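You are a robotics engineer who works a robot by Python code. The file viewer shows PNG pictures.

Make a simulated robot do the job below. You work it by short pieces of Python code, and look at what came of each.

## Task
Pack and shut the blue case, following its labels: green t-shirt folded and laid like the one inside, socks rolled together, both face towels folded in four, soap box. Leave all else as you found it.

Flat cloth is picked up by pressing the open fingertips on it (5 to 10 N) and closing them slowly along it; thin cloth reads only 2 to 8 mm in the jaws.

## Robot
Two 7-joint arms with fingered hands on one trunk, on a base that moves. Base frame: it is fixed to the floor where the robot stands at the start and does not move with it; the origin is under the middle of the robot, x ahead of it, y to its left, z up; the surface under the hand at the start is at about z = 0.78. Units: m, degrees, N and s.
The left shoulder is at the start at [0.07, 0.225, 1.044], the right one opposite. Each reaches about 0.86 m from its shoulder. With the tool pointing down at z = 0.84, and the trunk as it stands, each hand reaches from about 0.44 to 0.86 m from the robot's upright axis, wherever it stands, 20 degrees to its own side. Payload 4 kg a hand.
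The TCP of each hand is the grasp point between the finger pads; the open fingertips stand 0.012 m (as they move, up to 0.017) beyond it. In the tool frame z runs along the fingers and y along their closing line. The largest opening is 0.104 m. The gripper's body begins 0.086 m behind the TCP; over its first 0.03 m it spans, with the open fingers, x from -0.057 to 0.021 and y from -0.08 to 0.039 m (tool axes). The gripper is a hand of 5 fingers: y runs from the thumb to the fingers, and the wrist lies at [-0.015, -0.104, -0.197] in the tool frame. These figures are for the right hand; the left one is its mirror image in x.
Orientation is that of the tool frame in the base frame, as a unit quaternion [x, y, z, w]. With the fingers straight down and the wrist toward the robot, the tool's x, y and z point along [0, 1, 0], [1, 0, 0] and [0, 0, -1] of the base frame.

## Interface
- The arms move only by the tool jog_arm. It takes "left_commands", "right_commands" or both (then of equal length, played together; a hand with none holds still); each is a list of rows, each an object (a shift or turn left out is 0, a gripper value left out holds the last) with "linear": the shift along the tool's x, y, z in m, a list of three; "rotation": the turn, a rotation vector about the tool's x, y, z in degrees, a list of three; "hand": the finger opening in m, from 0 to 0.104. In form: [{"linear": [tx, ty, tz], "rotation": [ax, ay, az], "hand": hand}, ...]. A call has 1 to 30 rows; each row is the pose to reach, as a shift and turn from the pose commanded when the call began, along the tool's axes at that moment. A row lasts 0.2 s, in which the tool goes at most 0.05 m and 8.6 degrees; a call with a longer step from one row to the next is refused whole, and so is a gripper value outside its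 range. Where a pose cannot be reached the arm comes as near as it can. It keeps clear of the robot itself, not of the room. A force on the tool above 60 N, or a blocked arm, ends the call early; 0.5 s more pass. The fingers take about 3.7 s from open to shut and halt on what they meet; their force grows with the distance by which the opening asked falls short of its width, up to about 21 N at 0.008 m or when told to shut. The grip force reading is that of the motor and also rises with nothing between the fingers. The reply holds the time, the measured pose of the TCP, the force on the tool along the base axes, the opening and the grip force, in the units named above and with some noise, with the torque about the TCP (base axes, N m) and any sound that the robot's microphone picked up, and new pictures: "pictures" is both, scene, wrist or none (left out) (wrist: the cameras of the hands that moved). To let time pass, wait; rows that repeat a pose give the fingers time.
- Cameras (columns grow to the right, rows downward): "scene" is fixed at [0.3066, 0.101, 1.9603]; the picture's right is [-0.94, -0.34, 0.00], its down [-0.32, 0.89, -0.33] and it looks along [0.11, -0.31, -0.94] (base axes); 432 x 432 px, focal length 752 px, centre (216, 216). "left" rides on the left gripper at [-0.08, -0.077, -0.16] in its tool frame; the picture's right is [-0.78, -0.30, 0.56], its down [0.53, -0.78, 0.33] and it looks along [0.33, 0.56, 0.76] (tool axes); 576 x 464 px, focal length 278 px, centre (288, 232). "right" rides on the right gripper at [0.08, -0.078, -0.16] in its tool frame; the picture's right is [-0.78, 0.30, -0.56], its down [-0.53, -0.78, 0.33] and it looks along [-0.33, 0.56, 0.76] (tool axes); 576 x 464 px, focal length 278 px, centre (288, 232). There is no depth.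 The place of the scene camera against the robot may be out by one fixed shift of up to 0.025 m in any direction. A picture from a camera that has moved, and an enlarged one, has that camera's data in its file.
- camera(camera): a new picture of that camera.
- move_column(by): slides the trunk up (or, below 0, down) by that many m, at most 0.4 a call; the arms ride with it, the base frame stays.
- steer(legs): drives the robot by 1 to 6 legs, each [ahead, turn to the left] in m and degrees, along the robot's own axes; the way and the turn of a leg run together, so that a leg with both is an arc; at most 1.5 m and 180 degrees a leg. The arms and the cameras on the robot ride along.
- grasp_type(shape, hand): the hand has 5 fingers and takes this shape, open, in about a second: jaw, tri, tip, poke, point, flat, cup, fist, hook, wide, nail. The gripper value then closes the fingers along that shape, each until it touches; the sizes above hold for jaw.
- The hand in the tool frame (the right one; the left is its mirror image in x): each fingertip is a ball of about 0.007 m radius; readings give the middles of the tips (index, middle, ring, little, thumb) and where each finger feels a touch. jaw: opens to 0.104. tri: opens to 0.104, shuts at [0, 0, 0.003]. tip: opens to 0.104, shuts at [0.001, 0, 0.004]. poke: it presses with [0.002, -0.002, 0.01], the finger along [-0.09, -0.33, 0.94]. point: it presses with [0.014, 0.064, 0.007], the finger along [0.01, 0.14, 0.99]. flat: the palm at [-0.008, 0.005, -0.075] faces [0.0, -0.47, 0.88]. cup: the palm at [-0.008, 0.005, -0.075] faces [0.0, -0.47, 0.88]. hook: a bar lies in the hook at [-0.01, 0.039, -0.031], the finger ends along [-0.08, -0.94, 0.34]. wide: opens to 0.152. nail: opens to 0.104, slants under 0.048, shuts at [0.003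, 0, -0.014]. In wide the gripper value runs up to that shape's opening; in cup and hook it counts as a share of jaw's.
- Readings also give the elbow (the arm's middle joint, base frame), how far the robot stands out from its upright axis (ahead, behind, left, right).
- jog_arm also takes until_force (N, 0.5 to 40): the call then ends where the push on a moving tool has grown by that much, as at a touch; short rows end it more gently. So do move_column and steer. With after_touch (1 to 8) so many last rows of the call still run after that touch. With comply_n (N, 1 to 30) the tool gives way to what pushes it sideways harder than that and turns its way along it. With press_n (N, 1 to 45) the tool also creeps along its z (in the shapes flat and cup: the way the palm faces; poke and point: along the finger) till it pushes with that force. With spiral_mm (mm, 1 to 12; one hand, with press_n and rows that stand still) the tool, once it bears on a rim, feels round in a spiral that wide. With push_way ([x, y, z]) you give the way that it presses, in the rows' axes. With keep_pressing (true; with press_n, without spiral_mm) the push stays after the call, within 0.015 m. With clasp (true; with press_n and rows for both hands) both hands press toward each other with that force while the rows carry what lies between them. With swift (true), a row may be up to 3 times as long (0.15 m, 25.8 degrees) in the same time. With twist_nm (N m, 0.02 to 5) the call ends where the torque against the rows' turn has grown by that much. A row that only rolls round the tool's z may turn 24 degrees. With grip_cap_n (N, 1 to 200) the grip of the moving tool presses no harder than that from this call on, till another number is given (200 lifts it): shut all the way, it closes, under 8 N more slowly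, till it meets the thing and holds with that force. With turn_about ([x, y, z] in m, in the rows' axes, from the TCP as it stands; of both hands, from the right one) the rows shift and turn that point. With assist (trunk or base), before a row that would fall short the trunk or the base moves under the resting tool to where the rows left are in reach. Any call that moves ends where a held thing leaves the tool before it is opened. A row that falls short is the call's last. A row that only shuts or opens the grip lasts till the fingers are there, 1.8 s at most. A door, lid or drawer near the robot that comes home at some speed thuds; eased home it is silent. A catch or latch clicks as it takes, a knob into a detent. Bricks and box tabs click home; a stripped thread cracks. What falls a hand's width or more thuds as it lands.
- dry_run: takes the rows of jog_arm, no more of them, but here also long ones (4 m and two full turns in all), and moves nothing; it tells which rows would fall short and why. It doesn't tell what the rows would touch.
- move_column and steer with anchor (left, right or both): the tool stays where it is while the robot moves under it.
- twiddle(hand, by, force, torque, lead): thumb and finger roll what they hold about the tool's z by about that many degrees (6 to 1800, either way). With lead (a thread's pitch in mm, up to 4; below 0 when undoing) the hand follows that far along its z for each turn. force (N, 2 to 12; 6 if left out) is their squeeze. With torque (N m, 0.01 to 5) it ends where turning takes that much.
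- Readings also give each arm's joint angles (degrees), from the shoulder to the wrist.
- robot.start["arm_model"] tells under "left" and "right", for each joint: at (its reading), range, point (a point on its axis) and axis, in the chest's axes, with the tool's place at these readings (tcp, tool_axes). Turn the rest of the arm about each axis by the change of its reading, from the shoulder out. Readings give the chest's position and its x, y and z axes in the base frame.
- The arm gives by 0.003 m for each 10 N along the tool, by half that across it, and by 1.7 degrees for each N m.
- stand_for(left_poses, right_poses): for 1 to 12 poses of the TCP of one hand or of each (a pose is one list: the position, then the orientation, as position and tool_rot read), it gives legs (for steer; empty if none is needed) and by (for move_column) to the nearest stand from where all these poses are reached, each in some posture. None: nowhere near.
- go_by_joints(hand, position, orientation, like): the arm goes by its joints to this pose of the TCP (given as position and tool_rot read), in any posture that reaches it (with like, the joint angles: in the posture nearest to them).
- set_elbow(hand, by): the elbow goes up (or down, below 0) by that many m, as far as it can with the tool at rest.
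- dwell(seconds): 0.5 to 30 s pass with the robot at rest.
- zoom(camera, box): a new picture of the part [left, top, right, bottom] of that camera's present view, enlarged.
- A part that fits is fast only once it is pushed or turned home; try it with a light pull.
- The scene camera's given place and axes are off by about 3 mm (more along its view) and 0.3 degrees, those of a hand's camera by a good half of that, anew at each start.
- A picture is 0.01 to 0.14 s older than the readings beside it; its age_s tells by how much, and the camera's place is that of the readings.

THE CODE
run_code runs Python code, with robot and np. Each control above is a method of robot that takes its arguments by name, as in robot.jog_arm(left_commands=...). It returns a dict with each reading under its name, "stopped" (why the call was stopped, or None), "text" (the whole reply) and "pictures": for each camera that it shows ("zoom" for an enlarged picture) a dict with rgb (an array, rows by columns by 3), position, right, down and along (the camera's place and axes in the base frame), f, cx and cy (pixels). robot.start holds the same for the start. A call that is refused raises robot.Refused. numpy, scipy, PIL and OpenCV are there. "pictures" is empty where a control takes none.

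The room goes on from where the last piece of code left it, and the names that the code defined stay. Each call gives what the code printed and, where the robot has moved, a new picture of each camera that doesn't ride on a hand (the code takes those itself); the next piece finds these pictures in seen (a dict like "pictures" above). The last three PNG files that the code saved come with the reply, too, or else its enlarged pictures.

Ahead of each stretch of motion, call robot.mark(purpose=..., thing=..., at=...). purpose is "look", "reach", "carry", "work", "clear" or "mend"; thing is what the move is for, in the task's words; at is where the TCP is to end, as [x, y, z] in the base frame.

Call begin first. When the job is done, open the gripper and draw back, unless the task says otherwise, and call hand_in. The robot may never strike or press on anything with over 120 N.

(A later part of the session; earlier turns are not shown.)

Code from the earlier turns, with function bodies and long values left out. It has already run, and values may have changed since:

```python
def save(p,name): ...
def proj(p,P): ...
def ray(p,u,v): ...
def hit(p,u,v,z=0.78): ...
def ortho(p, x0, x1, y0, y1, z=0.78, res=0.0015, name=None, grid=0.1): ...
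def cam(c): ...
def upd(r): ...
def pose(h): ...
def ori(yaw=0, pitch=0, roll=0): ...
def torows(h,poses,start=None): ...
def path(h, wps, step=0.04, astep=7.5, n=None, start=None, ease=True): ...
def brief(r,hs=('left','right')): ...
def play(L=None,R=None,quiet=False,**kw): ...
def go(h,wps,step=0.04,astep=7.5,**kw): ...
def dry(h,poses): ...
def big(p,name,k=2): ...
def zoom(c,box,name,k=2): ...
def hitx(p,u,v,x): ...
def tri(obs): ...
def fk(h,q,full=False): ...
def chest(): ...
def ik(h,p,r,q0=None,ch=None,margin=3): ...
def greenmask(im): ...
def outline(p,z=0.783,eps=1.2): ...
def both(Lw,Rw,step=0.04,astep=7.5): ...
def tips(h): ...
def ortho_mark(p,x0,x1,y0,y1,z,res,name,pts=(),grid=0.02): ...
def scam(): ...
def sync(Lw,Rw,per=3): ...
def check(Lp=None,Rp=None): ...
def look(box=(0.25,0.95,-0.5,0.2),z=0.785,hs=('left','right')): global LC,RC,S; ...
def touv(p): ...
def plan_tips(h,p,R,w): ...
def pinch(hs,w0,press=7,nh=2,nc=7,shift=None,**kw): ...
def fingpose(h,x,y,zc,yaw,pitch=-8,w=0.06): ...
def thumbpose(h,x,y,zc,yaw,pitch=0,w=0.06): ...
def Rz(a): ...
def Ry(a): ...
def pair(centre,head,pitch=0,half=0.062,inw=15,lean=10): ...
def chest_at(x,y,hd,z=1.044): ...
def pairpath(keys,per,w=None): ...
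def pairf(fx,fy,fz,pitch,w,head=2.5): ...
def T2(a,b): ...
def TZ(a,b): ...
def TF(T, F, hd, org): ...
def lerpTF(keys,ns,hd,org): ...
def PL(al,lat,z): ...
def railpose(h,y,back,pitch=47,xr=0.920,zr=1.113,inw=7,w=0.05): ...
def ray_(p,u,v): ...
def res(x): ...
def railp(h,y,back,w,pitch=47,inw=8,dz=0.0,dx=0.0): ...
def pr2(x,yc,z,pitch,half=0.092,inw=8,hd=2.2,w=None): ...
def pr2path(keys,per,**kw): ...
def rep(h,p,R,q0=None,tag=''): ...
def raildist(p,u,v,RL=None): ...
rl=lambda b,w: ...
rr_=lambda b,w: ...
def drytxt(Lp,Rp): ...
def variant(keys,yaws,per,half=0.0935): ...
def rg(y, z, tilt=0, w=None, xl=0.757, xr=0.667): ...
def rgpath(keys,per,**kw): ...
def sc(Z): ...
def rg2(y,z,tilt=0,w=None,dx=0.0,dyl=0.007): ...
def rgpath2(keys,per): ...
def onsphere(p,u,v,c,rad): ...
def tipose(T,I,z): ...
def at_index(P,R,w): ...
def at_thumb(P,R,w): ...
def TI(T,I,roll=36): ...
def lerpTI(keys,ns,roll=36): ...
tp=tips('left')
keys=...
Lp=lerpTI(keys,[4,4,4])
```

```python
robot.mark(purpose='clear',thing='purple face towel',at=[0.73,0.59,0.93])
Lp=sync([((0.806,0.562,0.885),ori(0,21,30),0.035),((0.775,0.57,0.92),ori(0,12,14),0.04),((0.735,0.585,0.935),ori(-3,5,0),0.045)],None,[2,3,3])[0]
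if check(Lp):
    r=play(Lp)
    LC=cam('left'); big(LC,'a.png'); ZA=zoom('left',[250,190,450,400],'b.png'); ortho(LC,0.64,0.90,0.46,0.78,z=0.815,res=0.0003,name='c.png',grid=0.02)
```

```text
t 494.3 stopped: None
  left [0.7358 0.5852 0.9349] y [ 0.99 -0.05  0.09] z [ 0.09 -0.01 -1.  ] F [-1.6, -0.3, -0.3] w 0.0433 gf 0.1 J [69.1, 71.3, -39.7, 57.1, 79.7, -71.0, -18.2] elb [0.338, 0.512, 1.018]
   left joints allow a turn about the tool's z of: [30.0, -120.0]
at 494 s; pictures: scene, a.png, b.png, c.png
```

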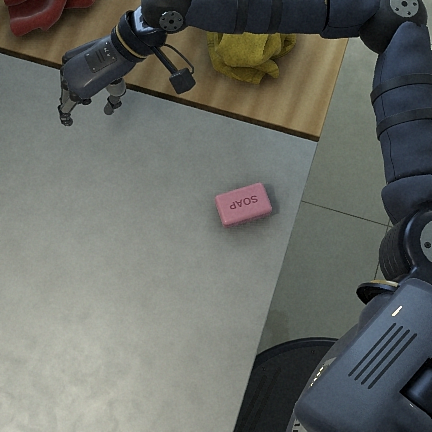

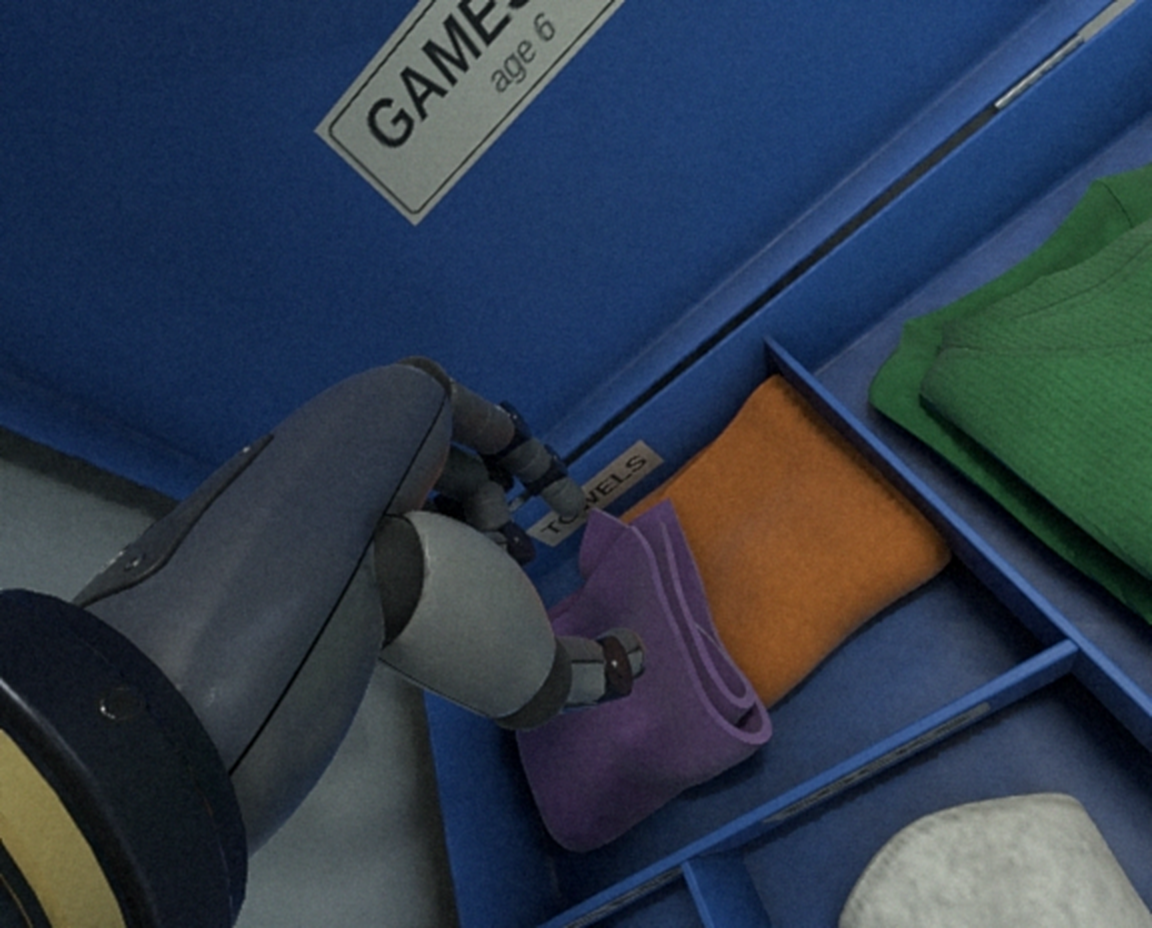

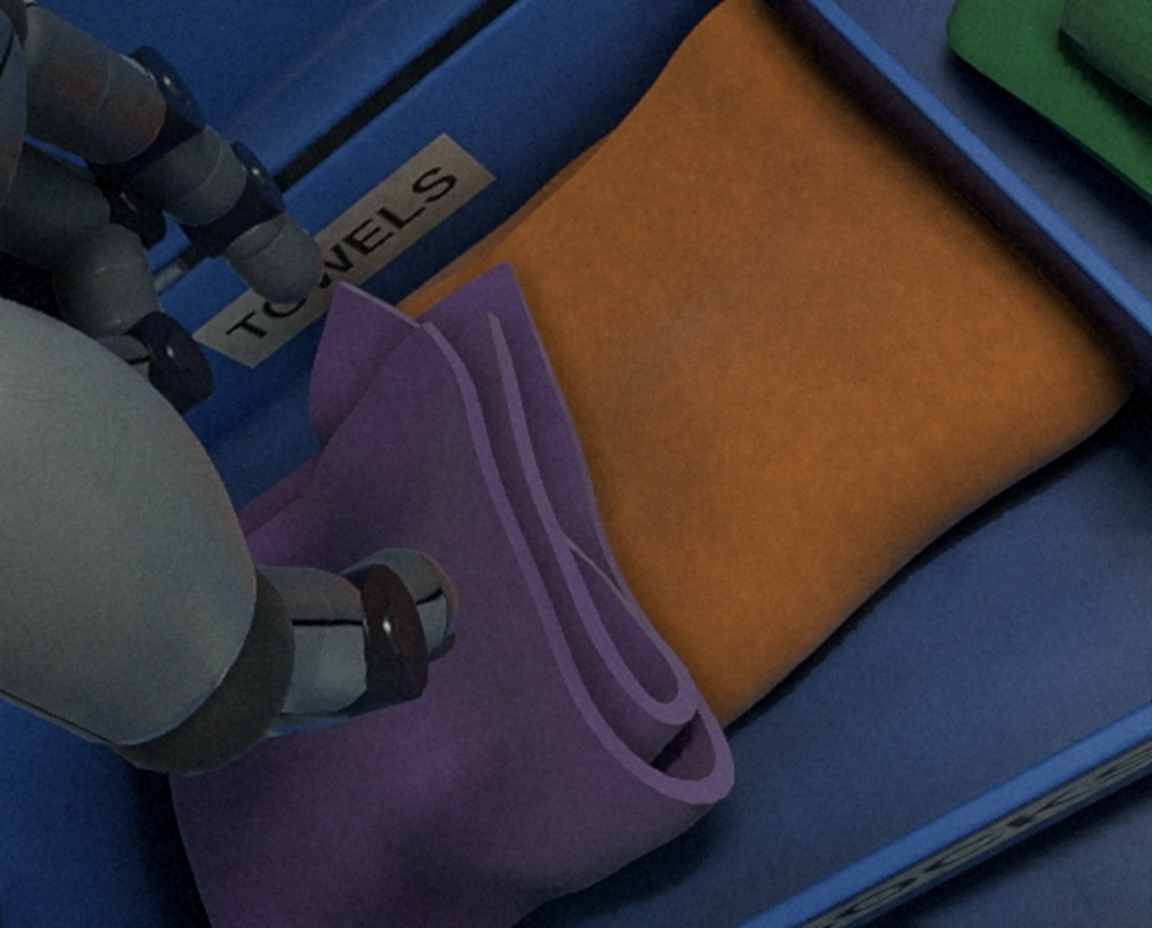

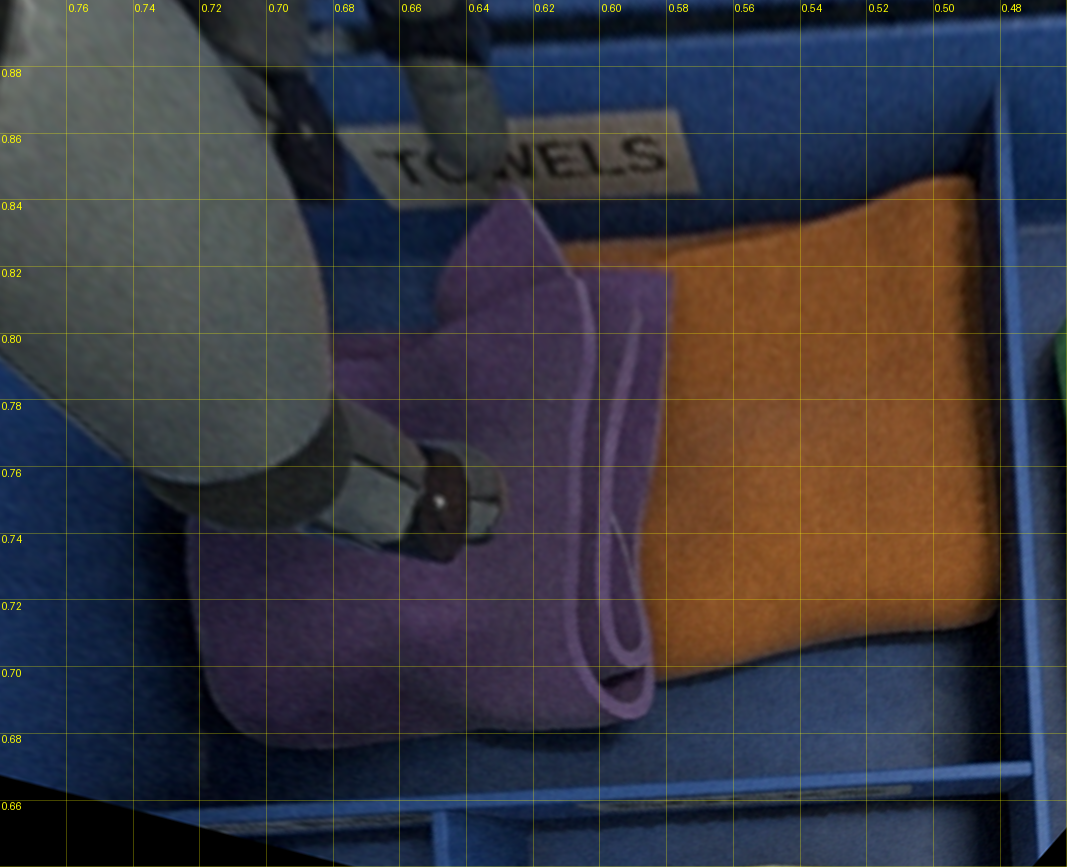

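```python
def camat(ref,h,p,R):
    p0,R0=pose(h); Q=R*R0.inv(); c=dict(ref)
    c['position']=np.array(p)+Q.apply(ref['position']-p0)
    for k in('right','down','along'): c[k]=Q.apply(ref[k])
    return c
pp=TI(keys[-1][:3],keys[-1][3:]); LP=camat(LC,'left',[0.8143,0.57,0.8473],pp[1])
for nm,a,b in[('L2',(596,603),(593,508)),('L1',(668,597),(670,499)),('label',(692,522),(663,463))]:
    q,e=tri([(LP,a[0]/2,a[1]/2),(LC,b[0]/2,b[1]/2)]); print(nm,np.round(q,4),e)
print('L3',np.round(hit(ZA,492/2,314/2,0.828),4),'L4',np.round(hit(ZA,422/2,325/2,0.835),4))
Zs=zoom('scene',[205,165,285,245],'a.png'); ortho(sc(Zs),0.33,0.48,-0.38,-0.23,z=0.812,res=0.0002,name='b.png',grid=0.01)
```

```text
L2 [0.8324 0.62   0.8292] [0.0014, 0.0014]
L1 [0.8179 0.5786 0.8133] [0.0005, 0.0005]
label [0.8498 0.5731 0.8059] [0.0012, 0.0012]
L3 [0.7993 0.5849 0.828 ] L4 [0.8037 0.6006 0.835 ]
at 494 s; pictures: a.png, b.png
```

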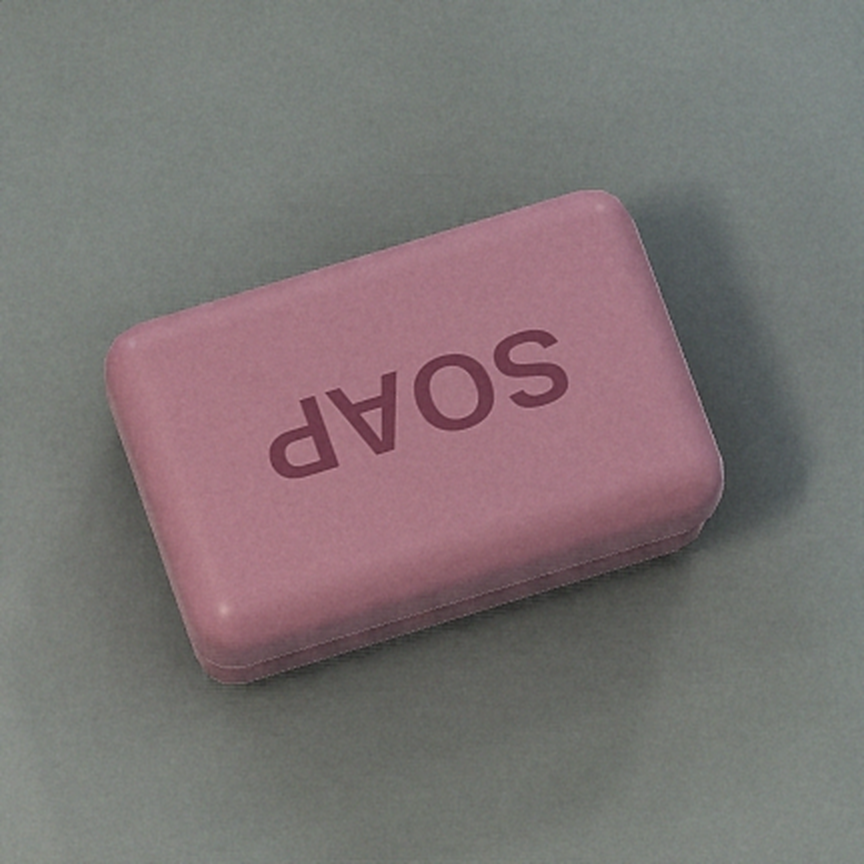

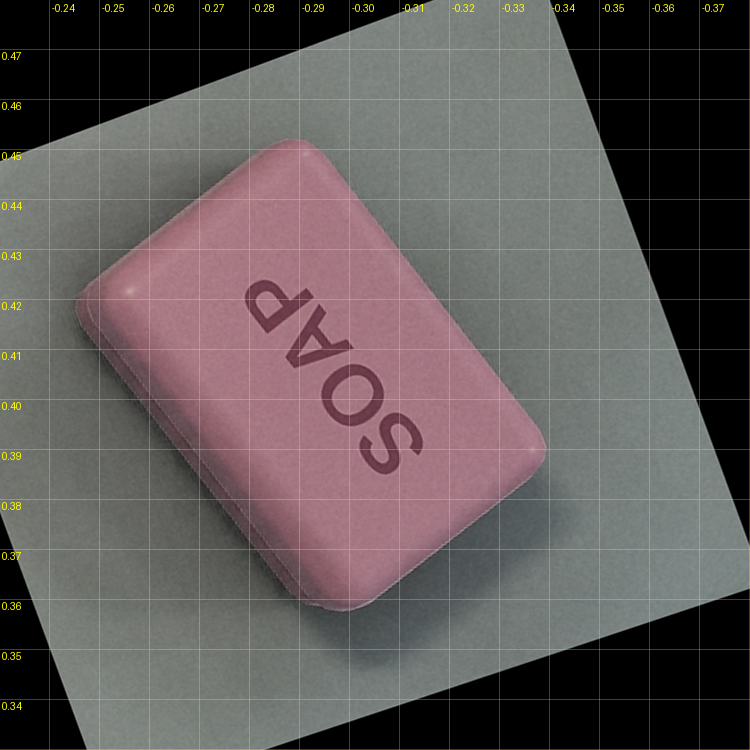

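```python
P456=camat(LC,'left',[0.7282,0.6623,0.8892],ori(5,4,3))
P449=camat(LC,'left',[0.7401,0.653,0.8182],ori(5.5,9,5))
P481=camat(LC,'left',[0.7146,0.5991,0.8996],ori(0,4,10))
P470=camat(LC,'left',[0.7133,0.5867,0.8794],ori(-12,0,32))
print('junction',tri([(P456,781/2,765/2),(P449,624/2,835/2),(P481,674/2,779/2),(LC,686/2,864/2)]))
print('left end',tri([(P456,545/2,835/2),(P449,368/2,910/2),(P481,518/2,860/2),(P470,608/2,874/2)]))
print('div pt',np.round(hit(P456,840/2,925/2,0.834),4),np.round(hit(P449,640/2,925/2,0.834),4))
print('left floor line',np.round(hit(P456,622/2,860/2,0.785),4),np.round(hit(P456,632/2,925/2,0.785),4),np.round(hit(P470,715/2,900/2,0.785),4))
print('left rim outer',np.round(hit(P456,490/2,745/2,0.855),4),np.round(hit(P456,512/2,925/2,0.855),4),np.round(hit(P470,583/2,925/2,0.855),4))
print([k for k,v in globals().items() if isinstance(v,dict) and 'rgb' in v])
```

```text
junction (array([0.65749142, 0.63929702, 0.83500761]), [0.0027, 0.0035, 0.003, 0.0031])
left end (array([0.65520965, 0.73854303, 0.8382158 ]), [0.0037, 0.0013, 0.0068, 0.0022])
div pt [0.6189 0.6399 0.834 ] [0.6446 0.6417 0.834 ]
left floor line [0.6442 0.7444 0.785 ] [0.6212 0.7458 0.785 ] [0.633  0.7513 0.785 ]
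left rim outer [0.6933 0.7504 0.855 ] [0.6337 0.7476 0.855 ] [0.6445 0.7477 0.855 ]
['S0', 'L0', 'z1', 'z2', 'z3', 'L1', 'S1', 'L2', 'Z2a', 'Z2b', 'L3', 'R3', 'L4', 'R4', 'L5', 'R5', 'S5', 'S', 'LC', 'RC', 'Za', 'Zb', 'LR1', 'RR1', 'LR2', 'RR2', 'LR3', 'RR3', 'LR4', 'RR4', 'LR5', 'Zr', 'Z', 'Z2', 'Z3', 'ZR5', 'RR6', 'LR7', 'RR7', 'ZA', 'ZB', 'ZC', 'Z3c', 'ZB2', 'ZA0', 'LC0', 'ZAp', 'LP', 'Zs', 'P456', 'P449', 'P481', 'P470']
at 494 s; pictures: none, as the robot has not moved
```

```python
hs=-50.7; G=np.array([0.3965,-0.3025,0.796])
Lp=path('left',[((0.62,0.27,0.95),ori(-20,2),0.08),((0.48,-0.12,0.92),ori(-42,0),0.078),((G[0]+0.004,G[1]+0.012,0.865),ori(hs,0),0.076)],step=0.047)
print(len(Lp)); 
a={'left_commands':torows('left',Lp+[(G+[0,0,0.03],ori(hs,0),0.076),(G,ori(hs,0),0.076)])}
print(robot.dry_run(**a)['text'])
```

```text
22
every row is in reach
left fingertips at the last pose, as now bent (base frame): [[0.415, -0.325, 0.791], [0.4, -0.293, 0.842], [0.411, -0.28, 0.85], [0.419, -0.272, 0.856], [0.376, -0.278, 0.792]]
at 494 s; pictures: scene
```

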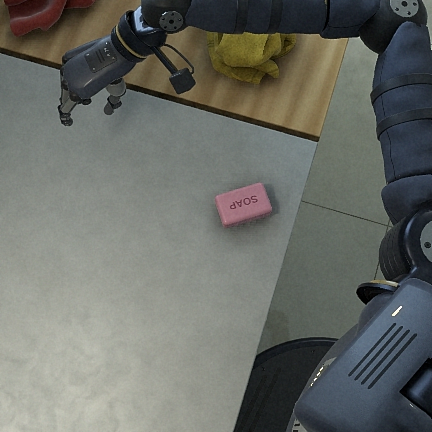

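```python
robot.mark(purpose='reach',thing='soap box',at=[0.3965,-0.3025,0.796])
r=upd(robot.grasp_type(shape='jaw',hand='left'))
Lp=path('left',[((0.62,0.27,0.95),ori(-20,2),0.08),((0.48,-0.12,0.92),ori(-42,0),0.078),((G[0]+0.002,G[1]+0.006,0.865),ori(hs,0),0.076)],step=0.047)
if check(Lp):
    r=play(Lp)
    LC=cam('left'); big(LC,'a.png'); ZA=zoom('left',[250,230,420,370],'b.png'); print(np.round(tips('left'),4))
```

```text
t 500.3 stopped: None
  left [ 0.3963 -0.2963  0.8643] y [ 0.63 -0.78 -0.  ] z [-0. -0. -1.] F [-0.8, 0.1, -1.0] w 0.0781 gf 0.1 J [92.8, -16.9, -89.0, 98.1, 57.3, -78.1, 74.1] elb [0.486, 0.07, 1.062]
   left joints allow a turn about the tool's z of: [90.0, -10.0]
[[ 0.4199 -0.3346  0.8604]
 [ 0.4331 -0.3247  0.8608]
 [ 0.4461 -0.3148  0.8652]
 [ 0.4596 -0.3053  0.8776]
 [ 0.3675 -0.2601  0.8619]]
at 500 s; pictures: scene, a.png, b.png
```

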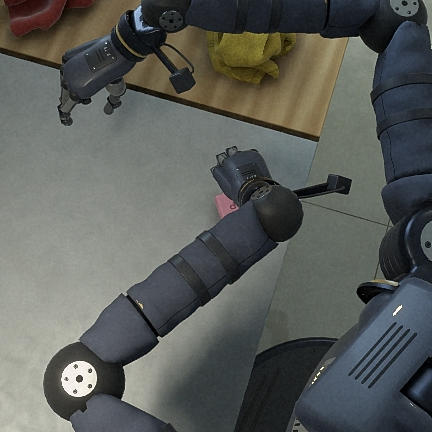

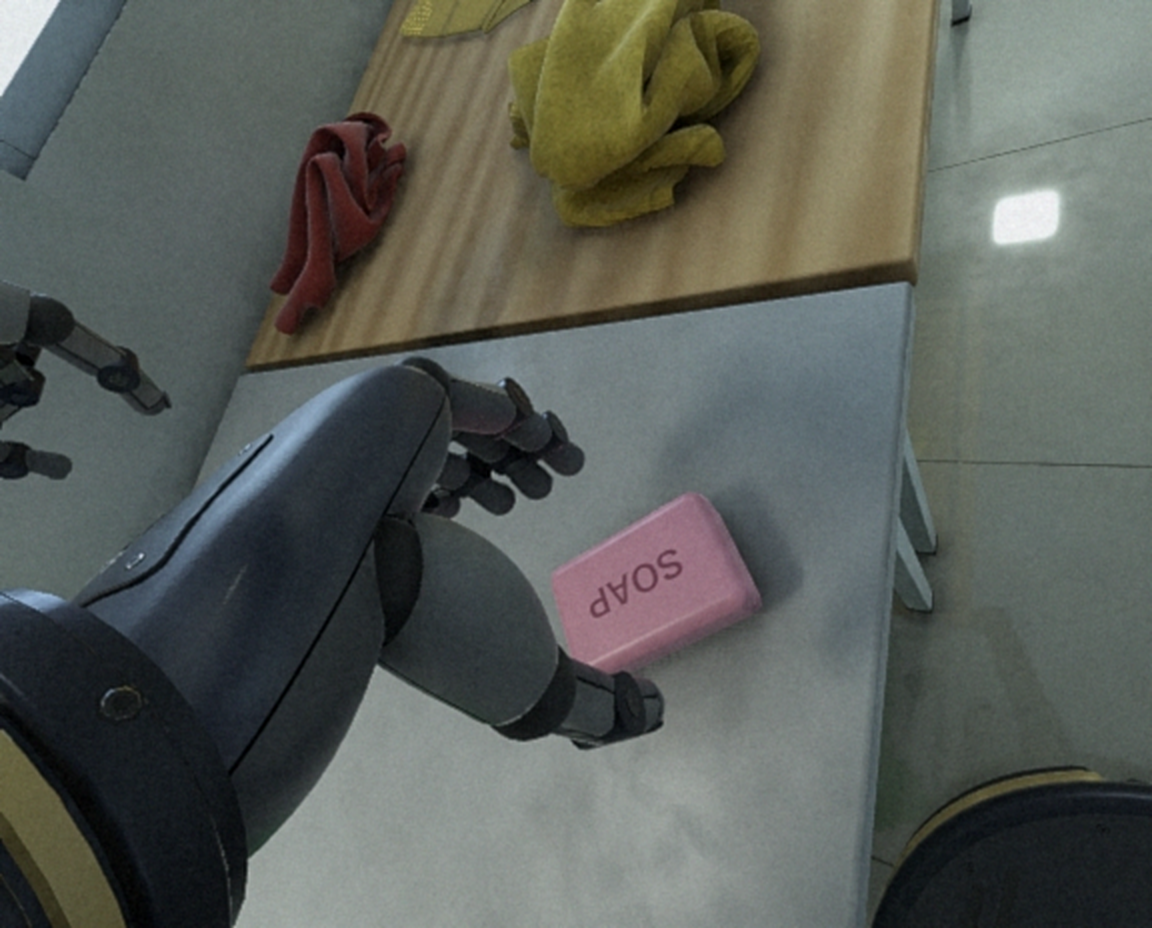

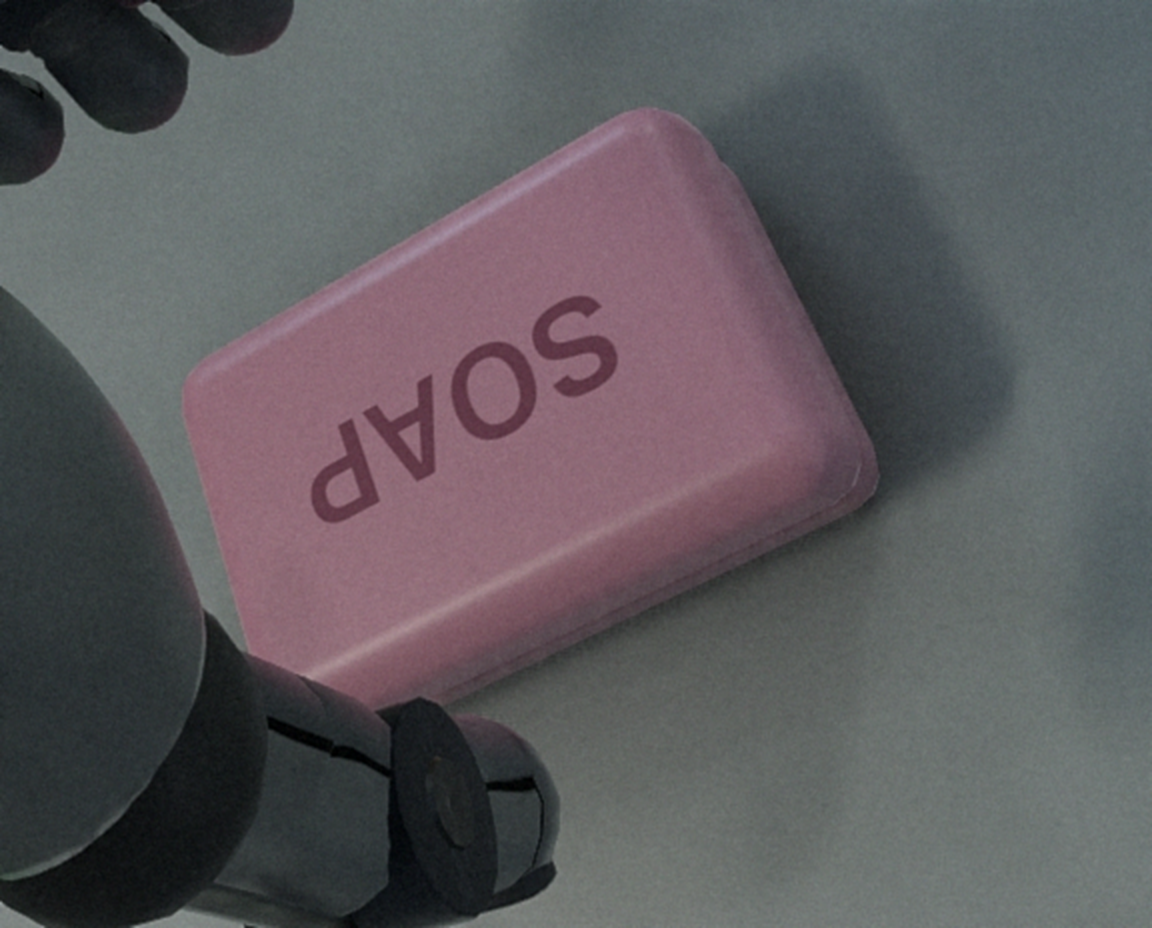

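```python
for nm,a,b in[('O',(494,390),(452,391)),('A apex',(423,477),(382,453)),('P foot',(347,424),(307,400))]:
    q,e=tri([(ZA,a[0]/2,a[1]/2),(sc(Zs),b[0]/2,b[1]/2)]); print(nm,np.round(q,4),e)
ortho(ZA,0.33,0.48,-0.38,-0.23,z=0.806,res=0.0002,name='a.png',grid=0.01)
```

```text
O [ 0.4016 -0.3008  0.812 ] [0.0003, 0.0003]
A apex [ 0.4082 -0.2878  0.8124] [0.0005, 0.0005]
P foot [ 0.4216 -0.2919  0.8123] [0.0004, 0.0004]
at 500 s; pictures: a.png
```

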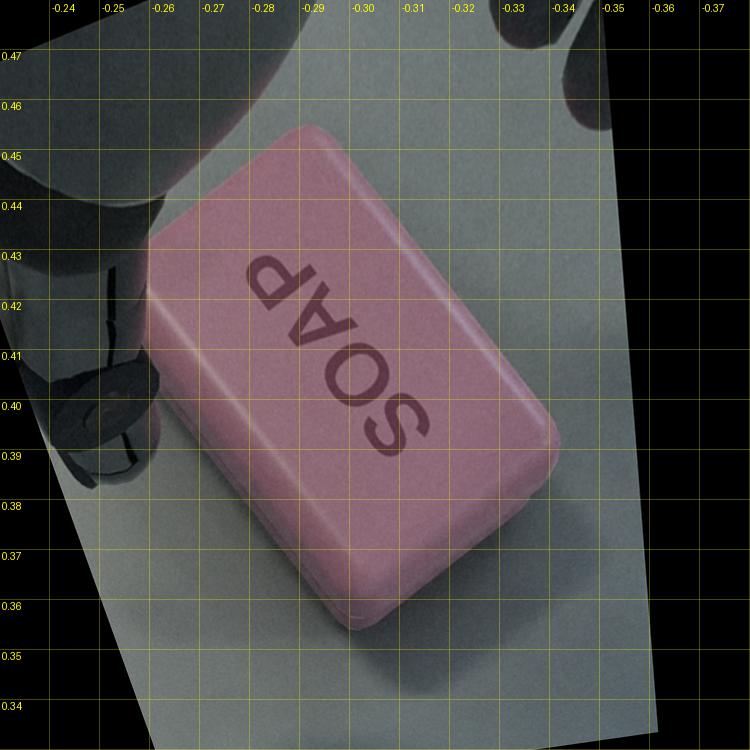

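```python
G=np.array([0.397,-0.303,0.798]); Rg=ori(hs,0)
Lp=sync([(G+[0,0,0.035],Rg,0.074),(G,Rg,0.072)],None,[2,3])[0]
Lp+=[(G,Rg,w) for w in(0.066,0.060,0.054,0.048,0.044,0.044)]
r=play(Lp,grip_cap_n=11)
LC=cam('left'); big(LC,'a.png'); print(np.round(tips('left'),4))
```

```text
t 505.1 stopped: stopped in row 11 (left hand): the held thing left the tool; the commanded pose is now the measured one
  left [ 0.4023 -0.3098  0.8205] y [ 0.64 -0.77  0.09] z [ 0.05 -0.07 -1.  ] F [-1.2, -1.6, 3.7] w 0.0376 gf 11.6 J [81.9, -17.2, -91.8, 98.3, 42.0, -78.6, 75.1] elb [0.482, 0.069, 1.001]
   left joints allow a turn about the tool's z of: [100.0, -10.0] | stopped in row 11 (left hand): the held thing left the tool; the commanded pose is now the measured one | left_touch: [[-0.0096, 0.0266, 0.0123], [0.0085, 0.0288, 0.0115], -, -, [-0.0007, -0.0133, 0.008]]
[[ 0.4141 -0.3342  0.8192]
 [ 0.4303 -0.3265  0.8189]
 [ 0.4423 -0.3148  0.8218]
 [ 0.4548 -0.3052  0.8348]
 [ 0.3903 -0.2984  0.818 ]]
at 505 s; pictures: scene, a.png
```

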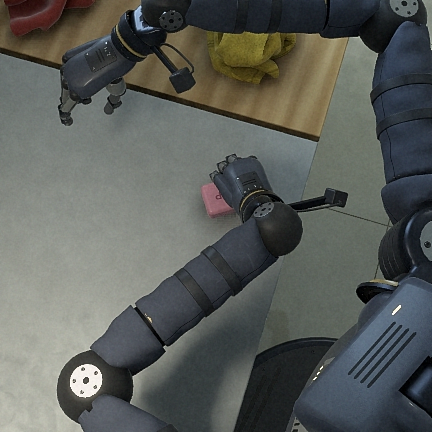

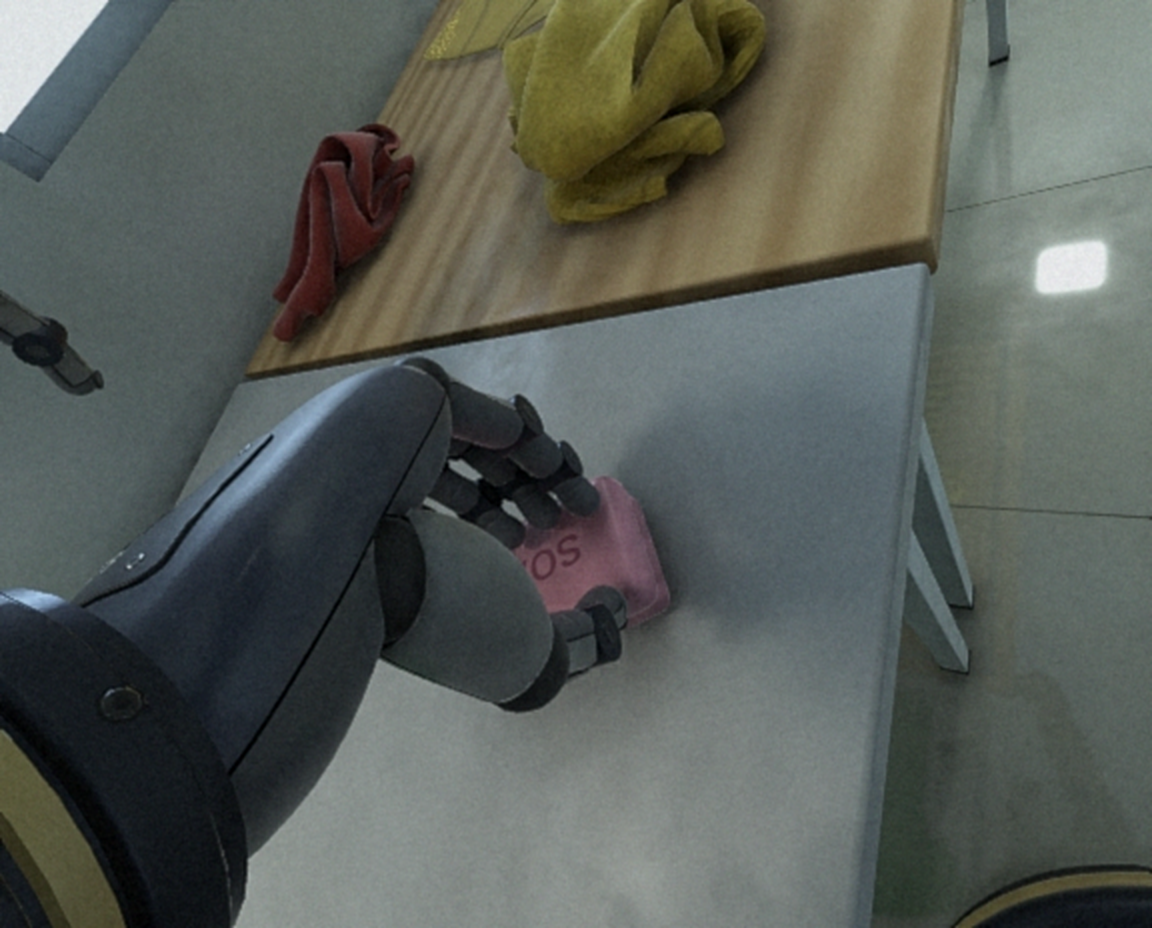

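```python
print(r['text'])
p0,R0_=pose('left')
print(drytxt([(p0+[0,0,0.02],Rg,0.07),(p0+[0,0,-0.01],Rg,0.07),(p0+[0,0,-0.022],Rg,0.07)],None))
Zs2=zoom('scene',[180,145,280,245],'a.png'); ZA=zoom('left',[220,210,390,347],'b.png'); RC=cam('right'); big(RC,'c.png')
```

```text
t: 505.1
left_position: [0.4023, -0.3098, 0.8205]
left_tool_rot: [0.94, 0.339, 0.013, 0.044]
left_force: [-1.2, -1.6, 3.7]
left_mean force: [2.77, -0.88, 38.22]
left_torque: [-0.02, -0.56, 0.25]
left_grip_width: 0.0376
left_finger_force: 11.6
left_shape: jaw
left_fingertips: [[-0.0065, 0.0261, 0.0037], [0.0109, 0.0305, 0.0043], [0.0276, 0.0294, 0.0012], [0.0433, 0.0312, -0.0117], [-0.0019, -0.0166, 0.001]]
left_touch: [[-0.0096, 0.0266, 0.0123], [0.0085, 0.0288, 0.0115], -, -, [-0.0007, -0.0133, 0.008]]
left_joint angles: [81.9, -17.2, -91.8, 98.3, 42.0, -78.6, 75.1]
left_elbow: [0.482, 0.069, 1.001]
right_position: [0.659, -0.3007, 0.9484]
right_tool_rot: [0.384, 0.916, 0.111, 0.044]
right_force: [-2.0, -0.2, 1.0]
right_mean force: [-0.87, -0.74, 0.77]
right_torque: [-0.04, -0.16, -0.32]
right_grip_width: 0.0477
right_finger_force: 0.0
right_shape: tip
right_fingertips: [[0.0003, 0.0325, 0.0044], [-0.0091, -0.004, -0.0464], [-0.0254, -0.0061, -0.055], [-0.0354, -0.0078, -0.062], [-0.0002, -0.0334, 0.003]]
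right_joint angles: [96.8, 62.5, -86.9, 93.7, 113.0, -51.4, -24.5]
right_elbow: [0.28, -0.53, 1.066]
left joints allow a turn about the tool's z of: [100.0, -10.0]
trunk travel left (down, up): [-0.541, 0.399]
robot x, y, heading: [0.0917, -0.0001, -6.1]
stands out: [0.64, 0.27, 0.31, 0.58]
chest position: [0.0966, 0.0015, 1.0449]
chest axes: [[0.9942, -0.1074, 0.0], [0.1074, 0.9942, 0.0001], [0.0, -0.0001, 1.0]]
stopped in row 11 (left hand): the held thing left the tool; the commanded pose is now the measured one
every row is in reach
at 505 s; pictures: scene, a.png, b.png, c.png
```

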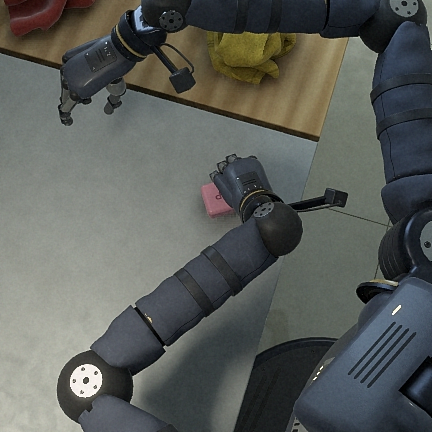

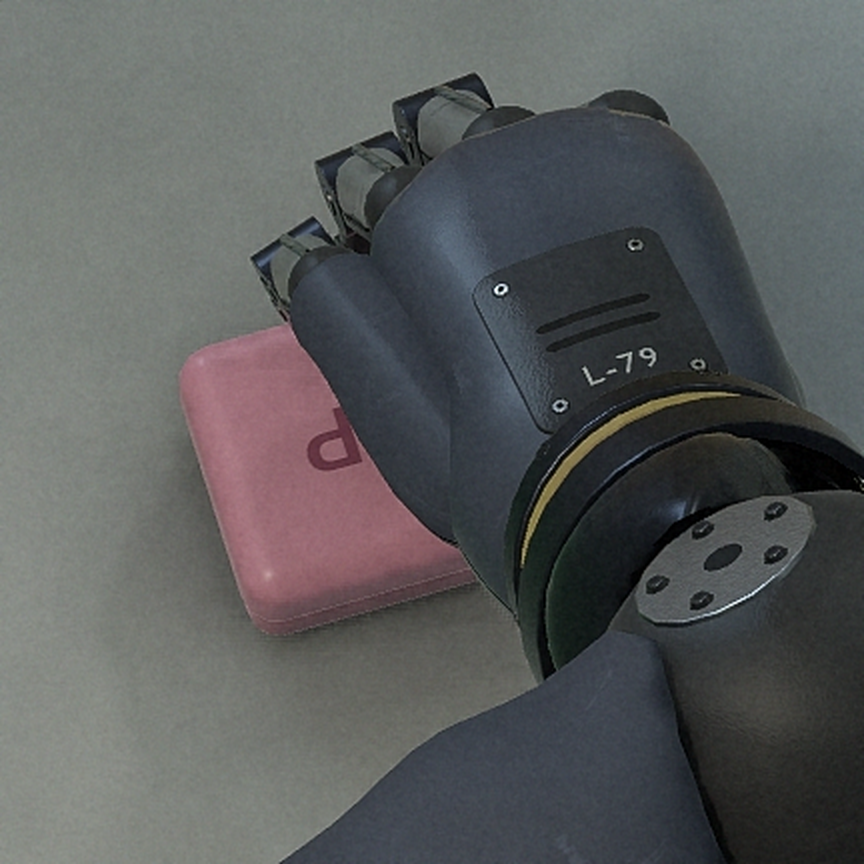

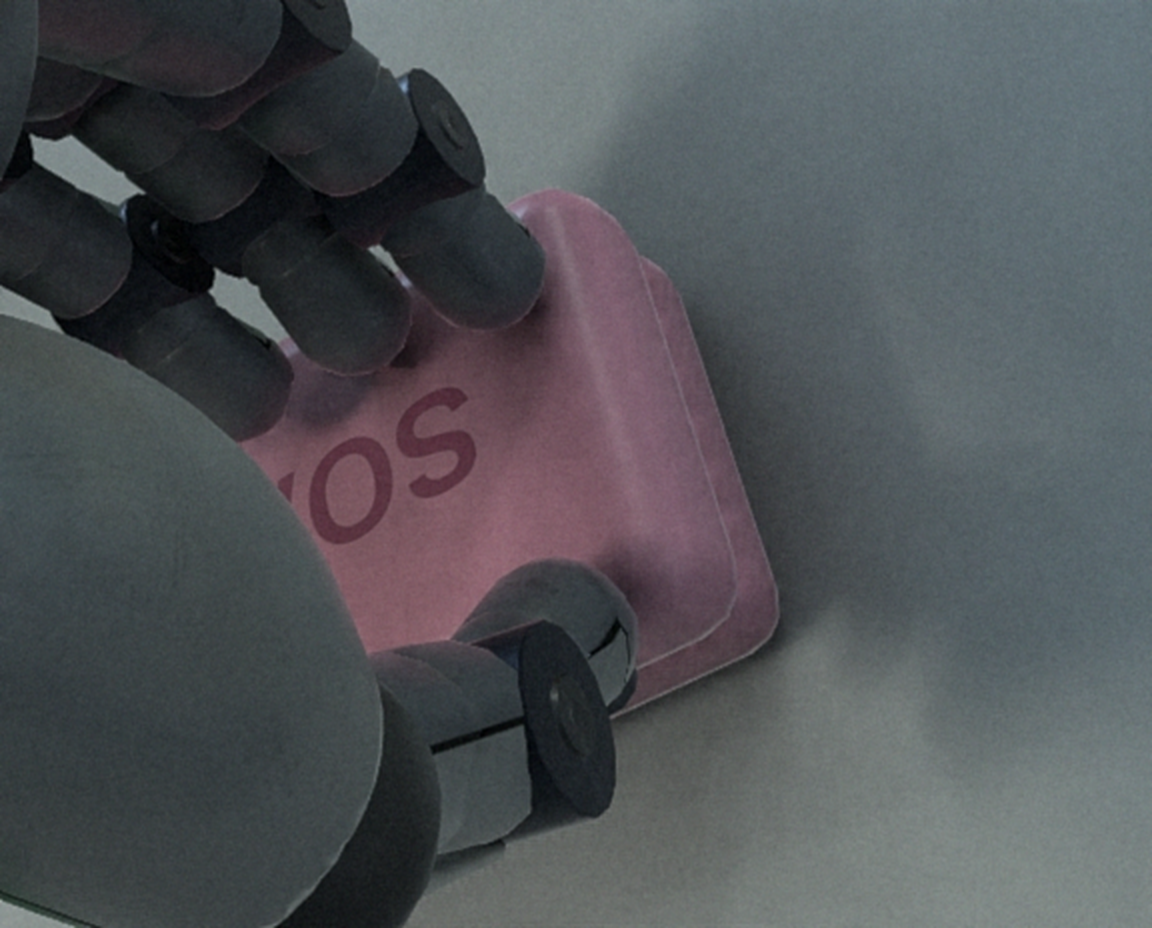

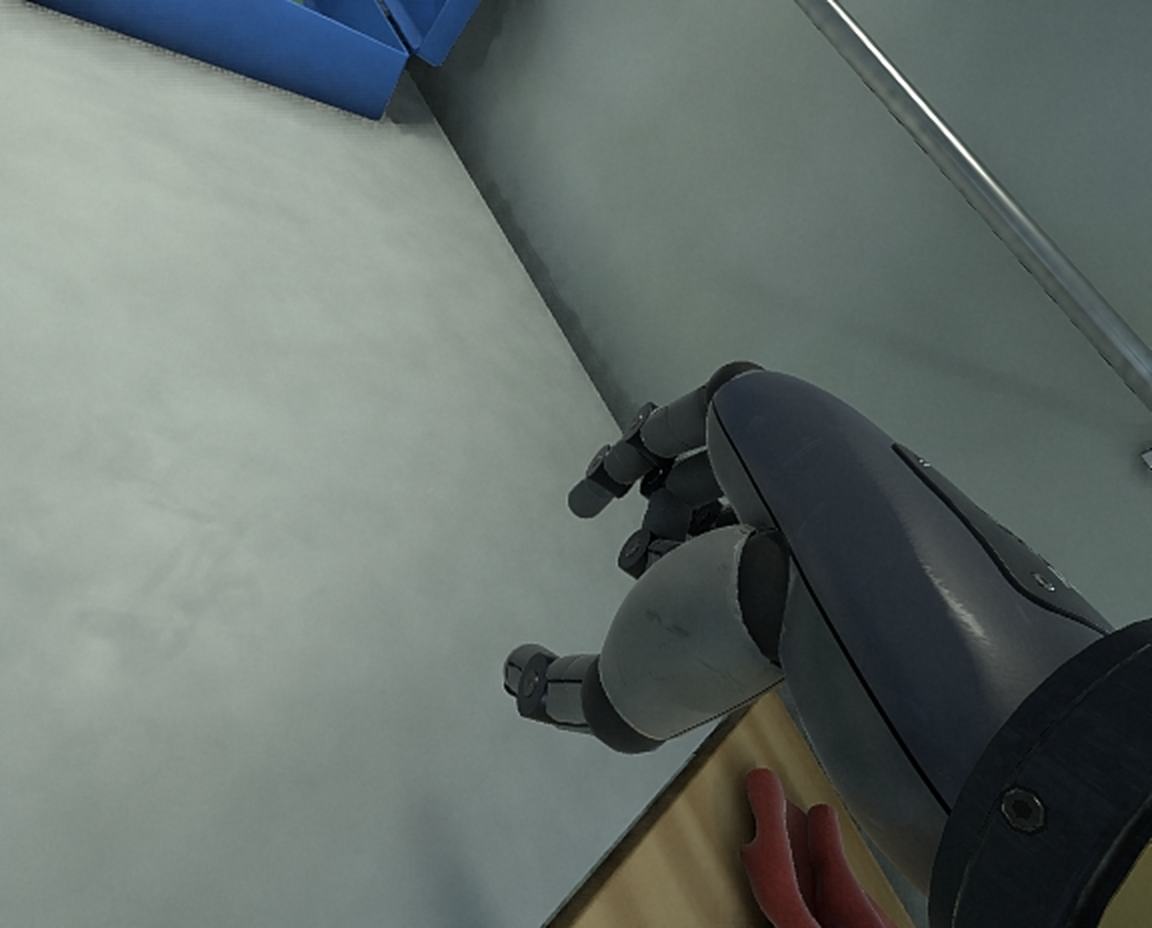

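```python
O=hit(ZA,351/2,491/2,0.812); Pf=hit(sc(Zs2),337/2,410/2,0.812); print(np.round(O,4),np.round(Pf,4))
ortho(sc(Zs2),0.35,0.50,-0.37,-0.22,z=0.812,res=0.0002,name='a.png',grid=0.01); ortho(ZA,0.35,0.50,-0.37,-0.22,z=0.812,res=0.0002,name='b.png',grid=0.01)
```

```text
[ 0.4291 -0.3076  0.812 ] [ 0.4492 -0.2992  0.812 ]
at 505 s; pictures: a.png, b.png
```

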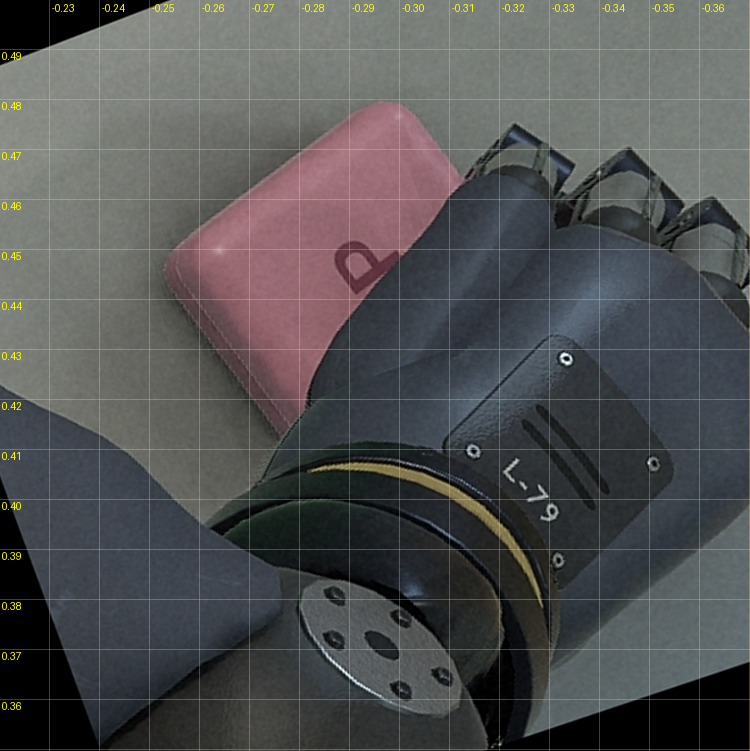

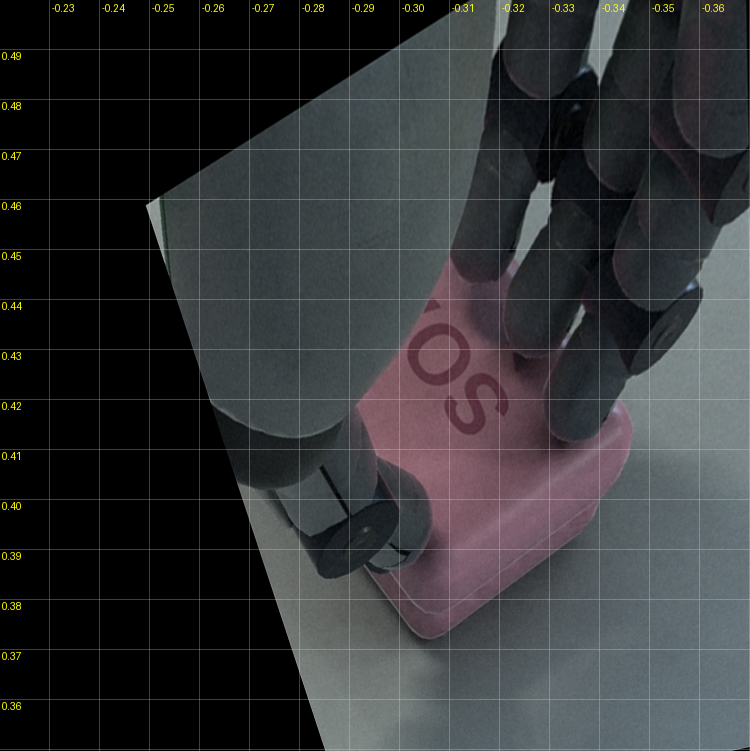

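```python
robot.mark(purpose='mend',thing='soap box',at=[0.4243,-0.3097,0.798])
hs=-52.5; Rg=ori(hs,0); G=np.array([0.4243,-0.3097,0.798])
Lp=sync([(p0+[0,0,0.016],ori(hs,3),0.045),(G+[0,0,0.042],Rg,0.094)],None,[2,8])[0]
t=drytxt(Lp+[(G+[0,0,0.02],Rg,0.094),(G,Rg,0.094)],None); print(t)
r=play(Lp)
LC=cam('left'); ZA=zoom('left',[220,200,410,400],'b.png'); ortho(ZA,0.35,0.50,-0.37,-0.22,z=0.812,res=0.0002,name='a.png',grid=0.01)
n=np.array([np.cos(np.radians(hs)),np.sin(np.radians(hs)),0]); print(np.round((tips('left')-[0.433,-0.303,0])@n,4))
```

```text
every row is in reach
t 507.6 stopped: None
  left [ 0.4238 -0.3092  0.8377] y [ 0.61 -0.79 -0.02] z [-0.01  0.01 -1.  ] F [-1.8, 0.8, 0.0] w 0.0942 gf 0.1 J [83.7, -17.0, -87.2, 91.7, 52.1, -78.1, 64.1] elb [0.484, 0.07, 1.013]
   left joints allow a turn about the tool's z of: [80.0, -10.0]
[ 0.0537  0.0533  0.0547  0.0537 -0.0553]
at 508 s; pictures: scene, b.png, a.png
```

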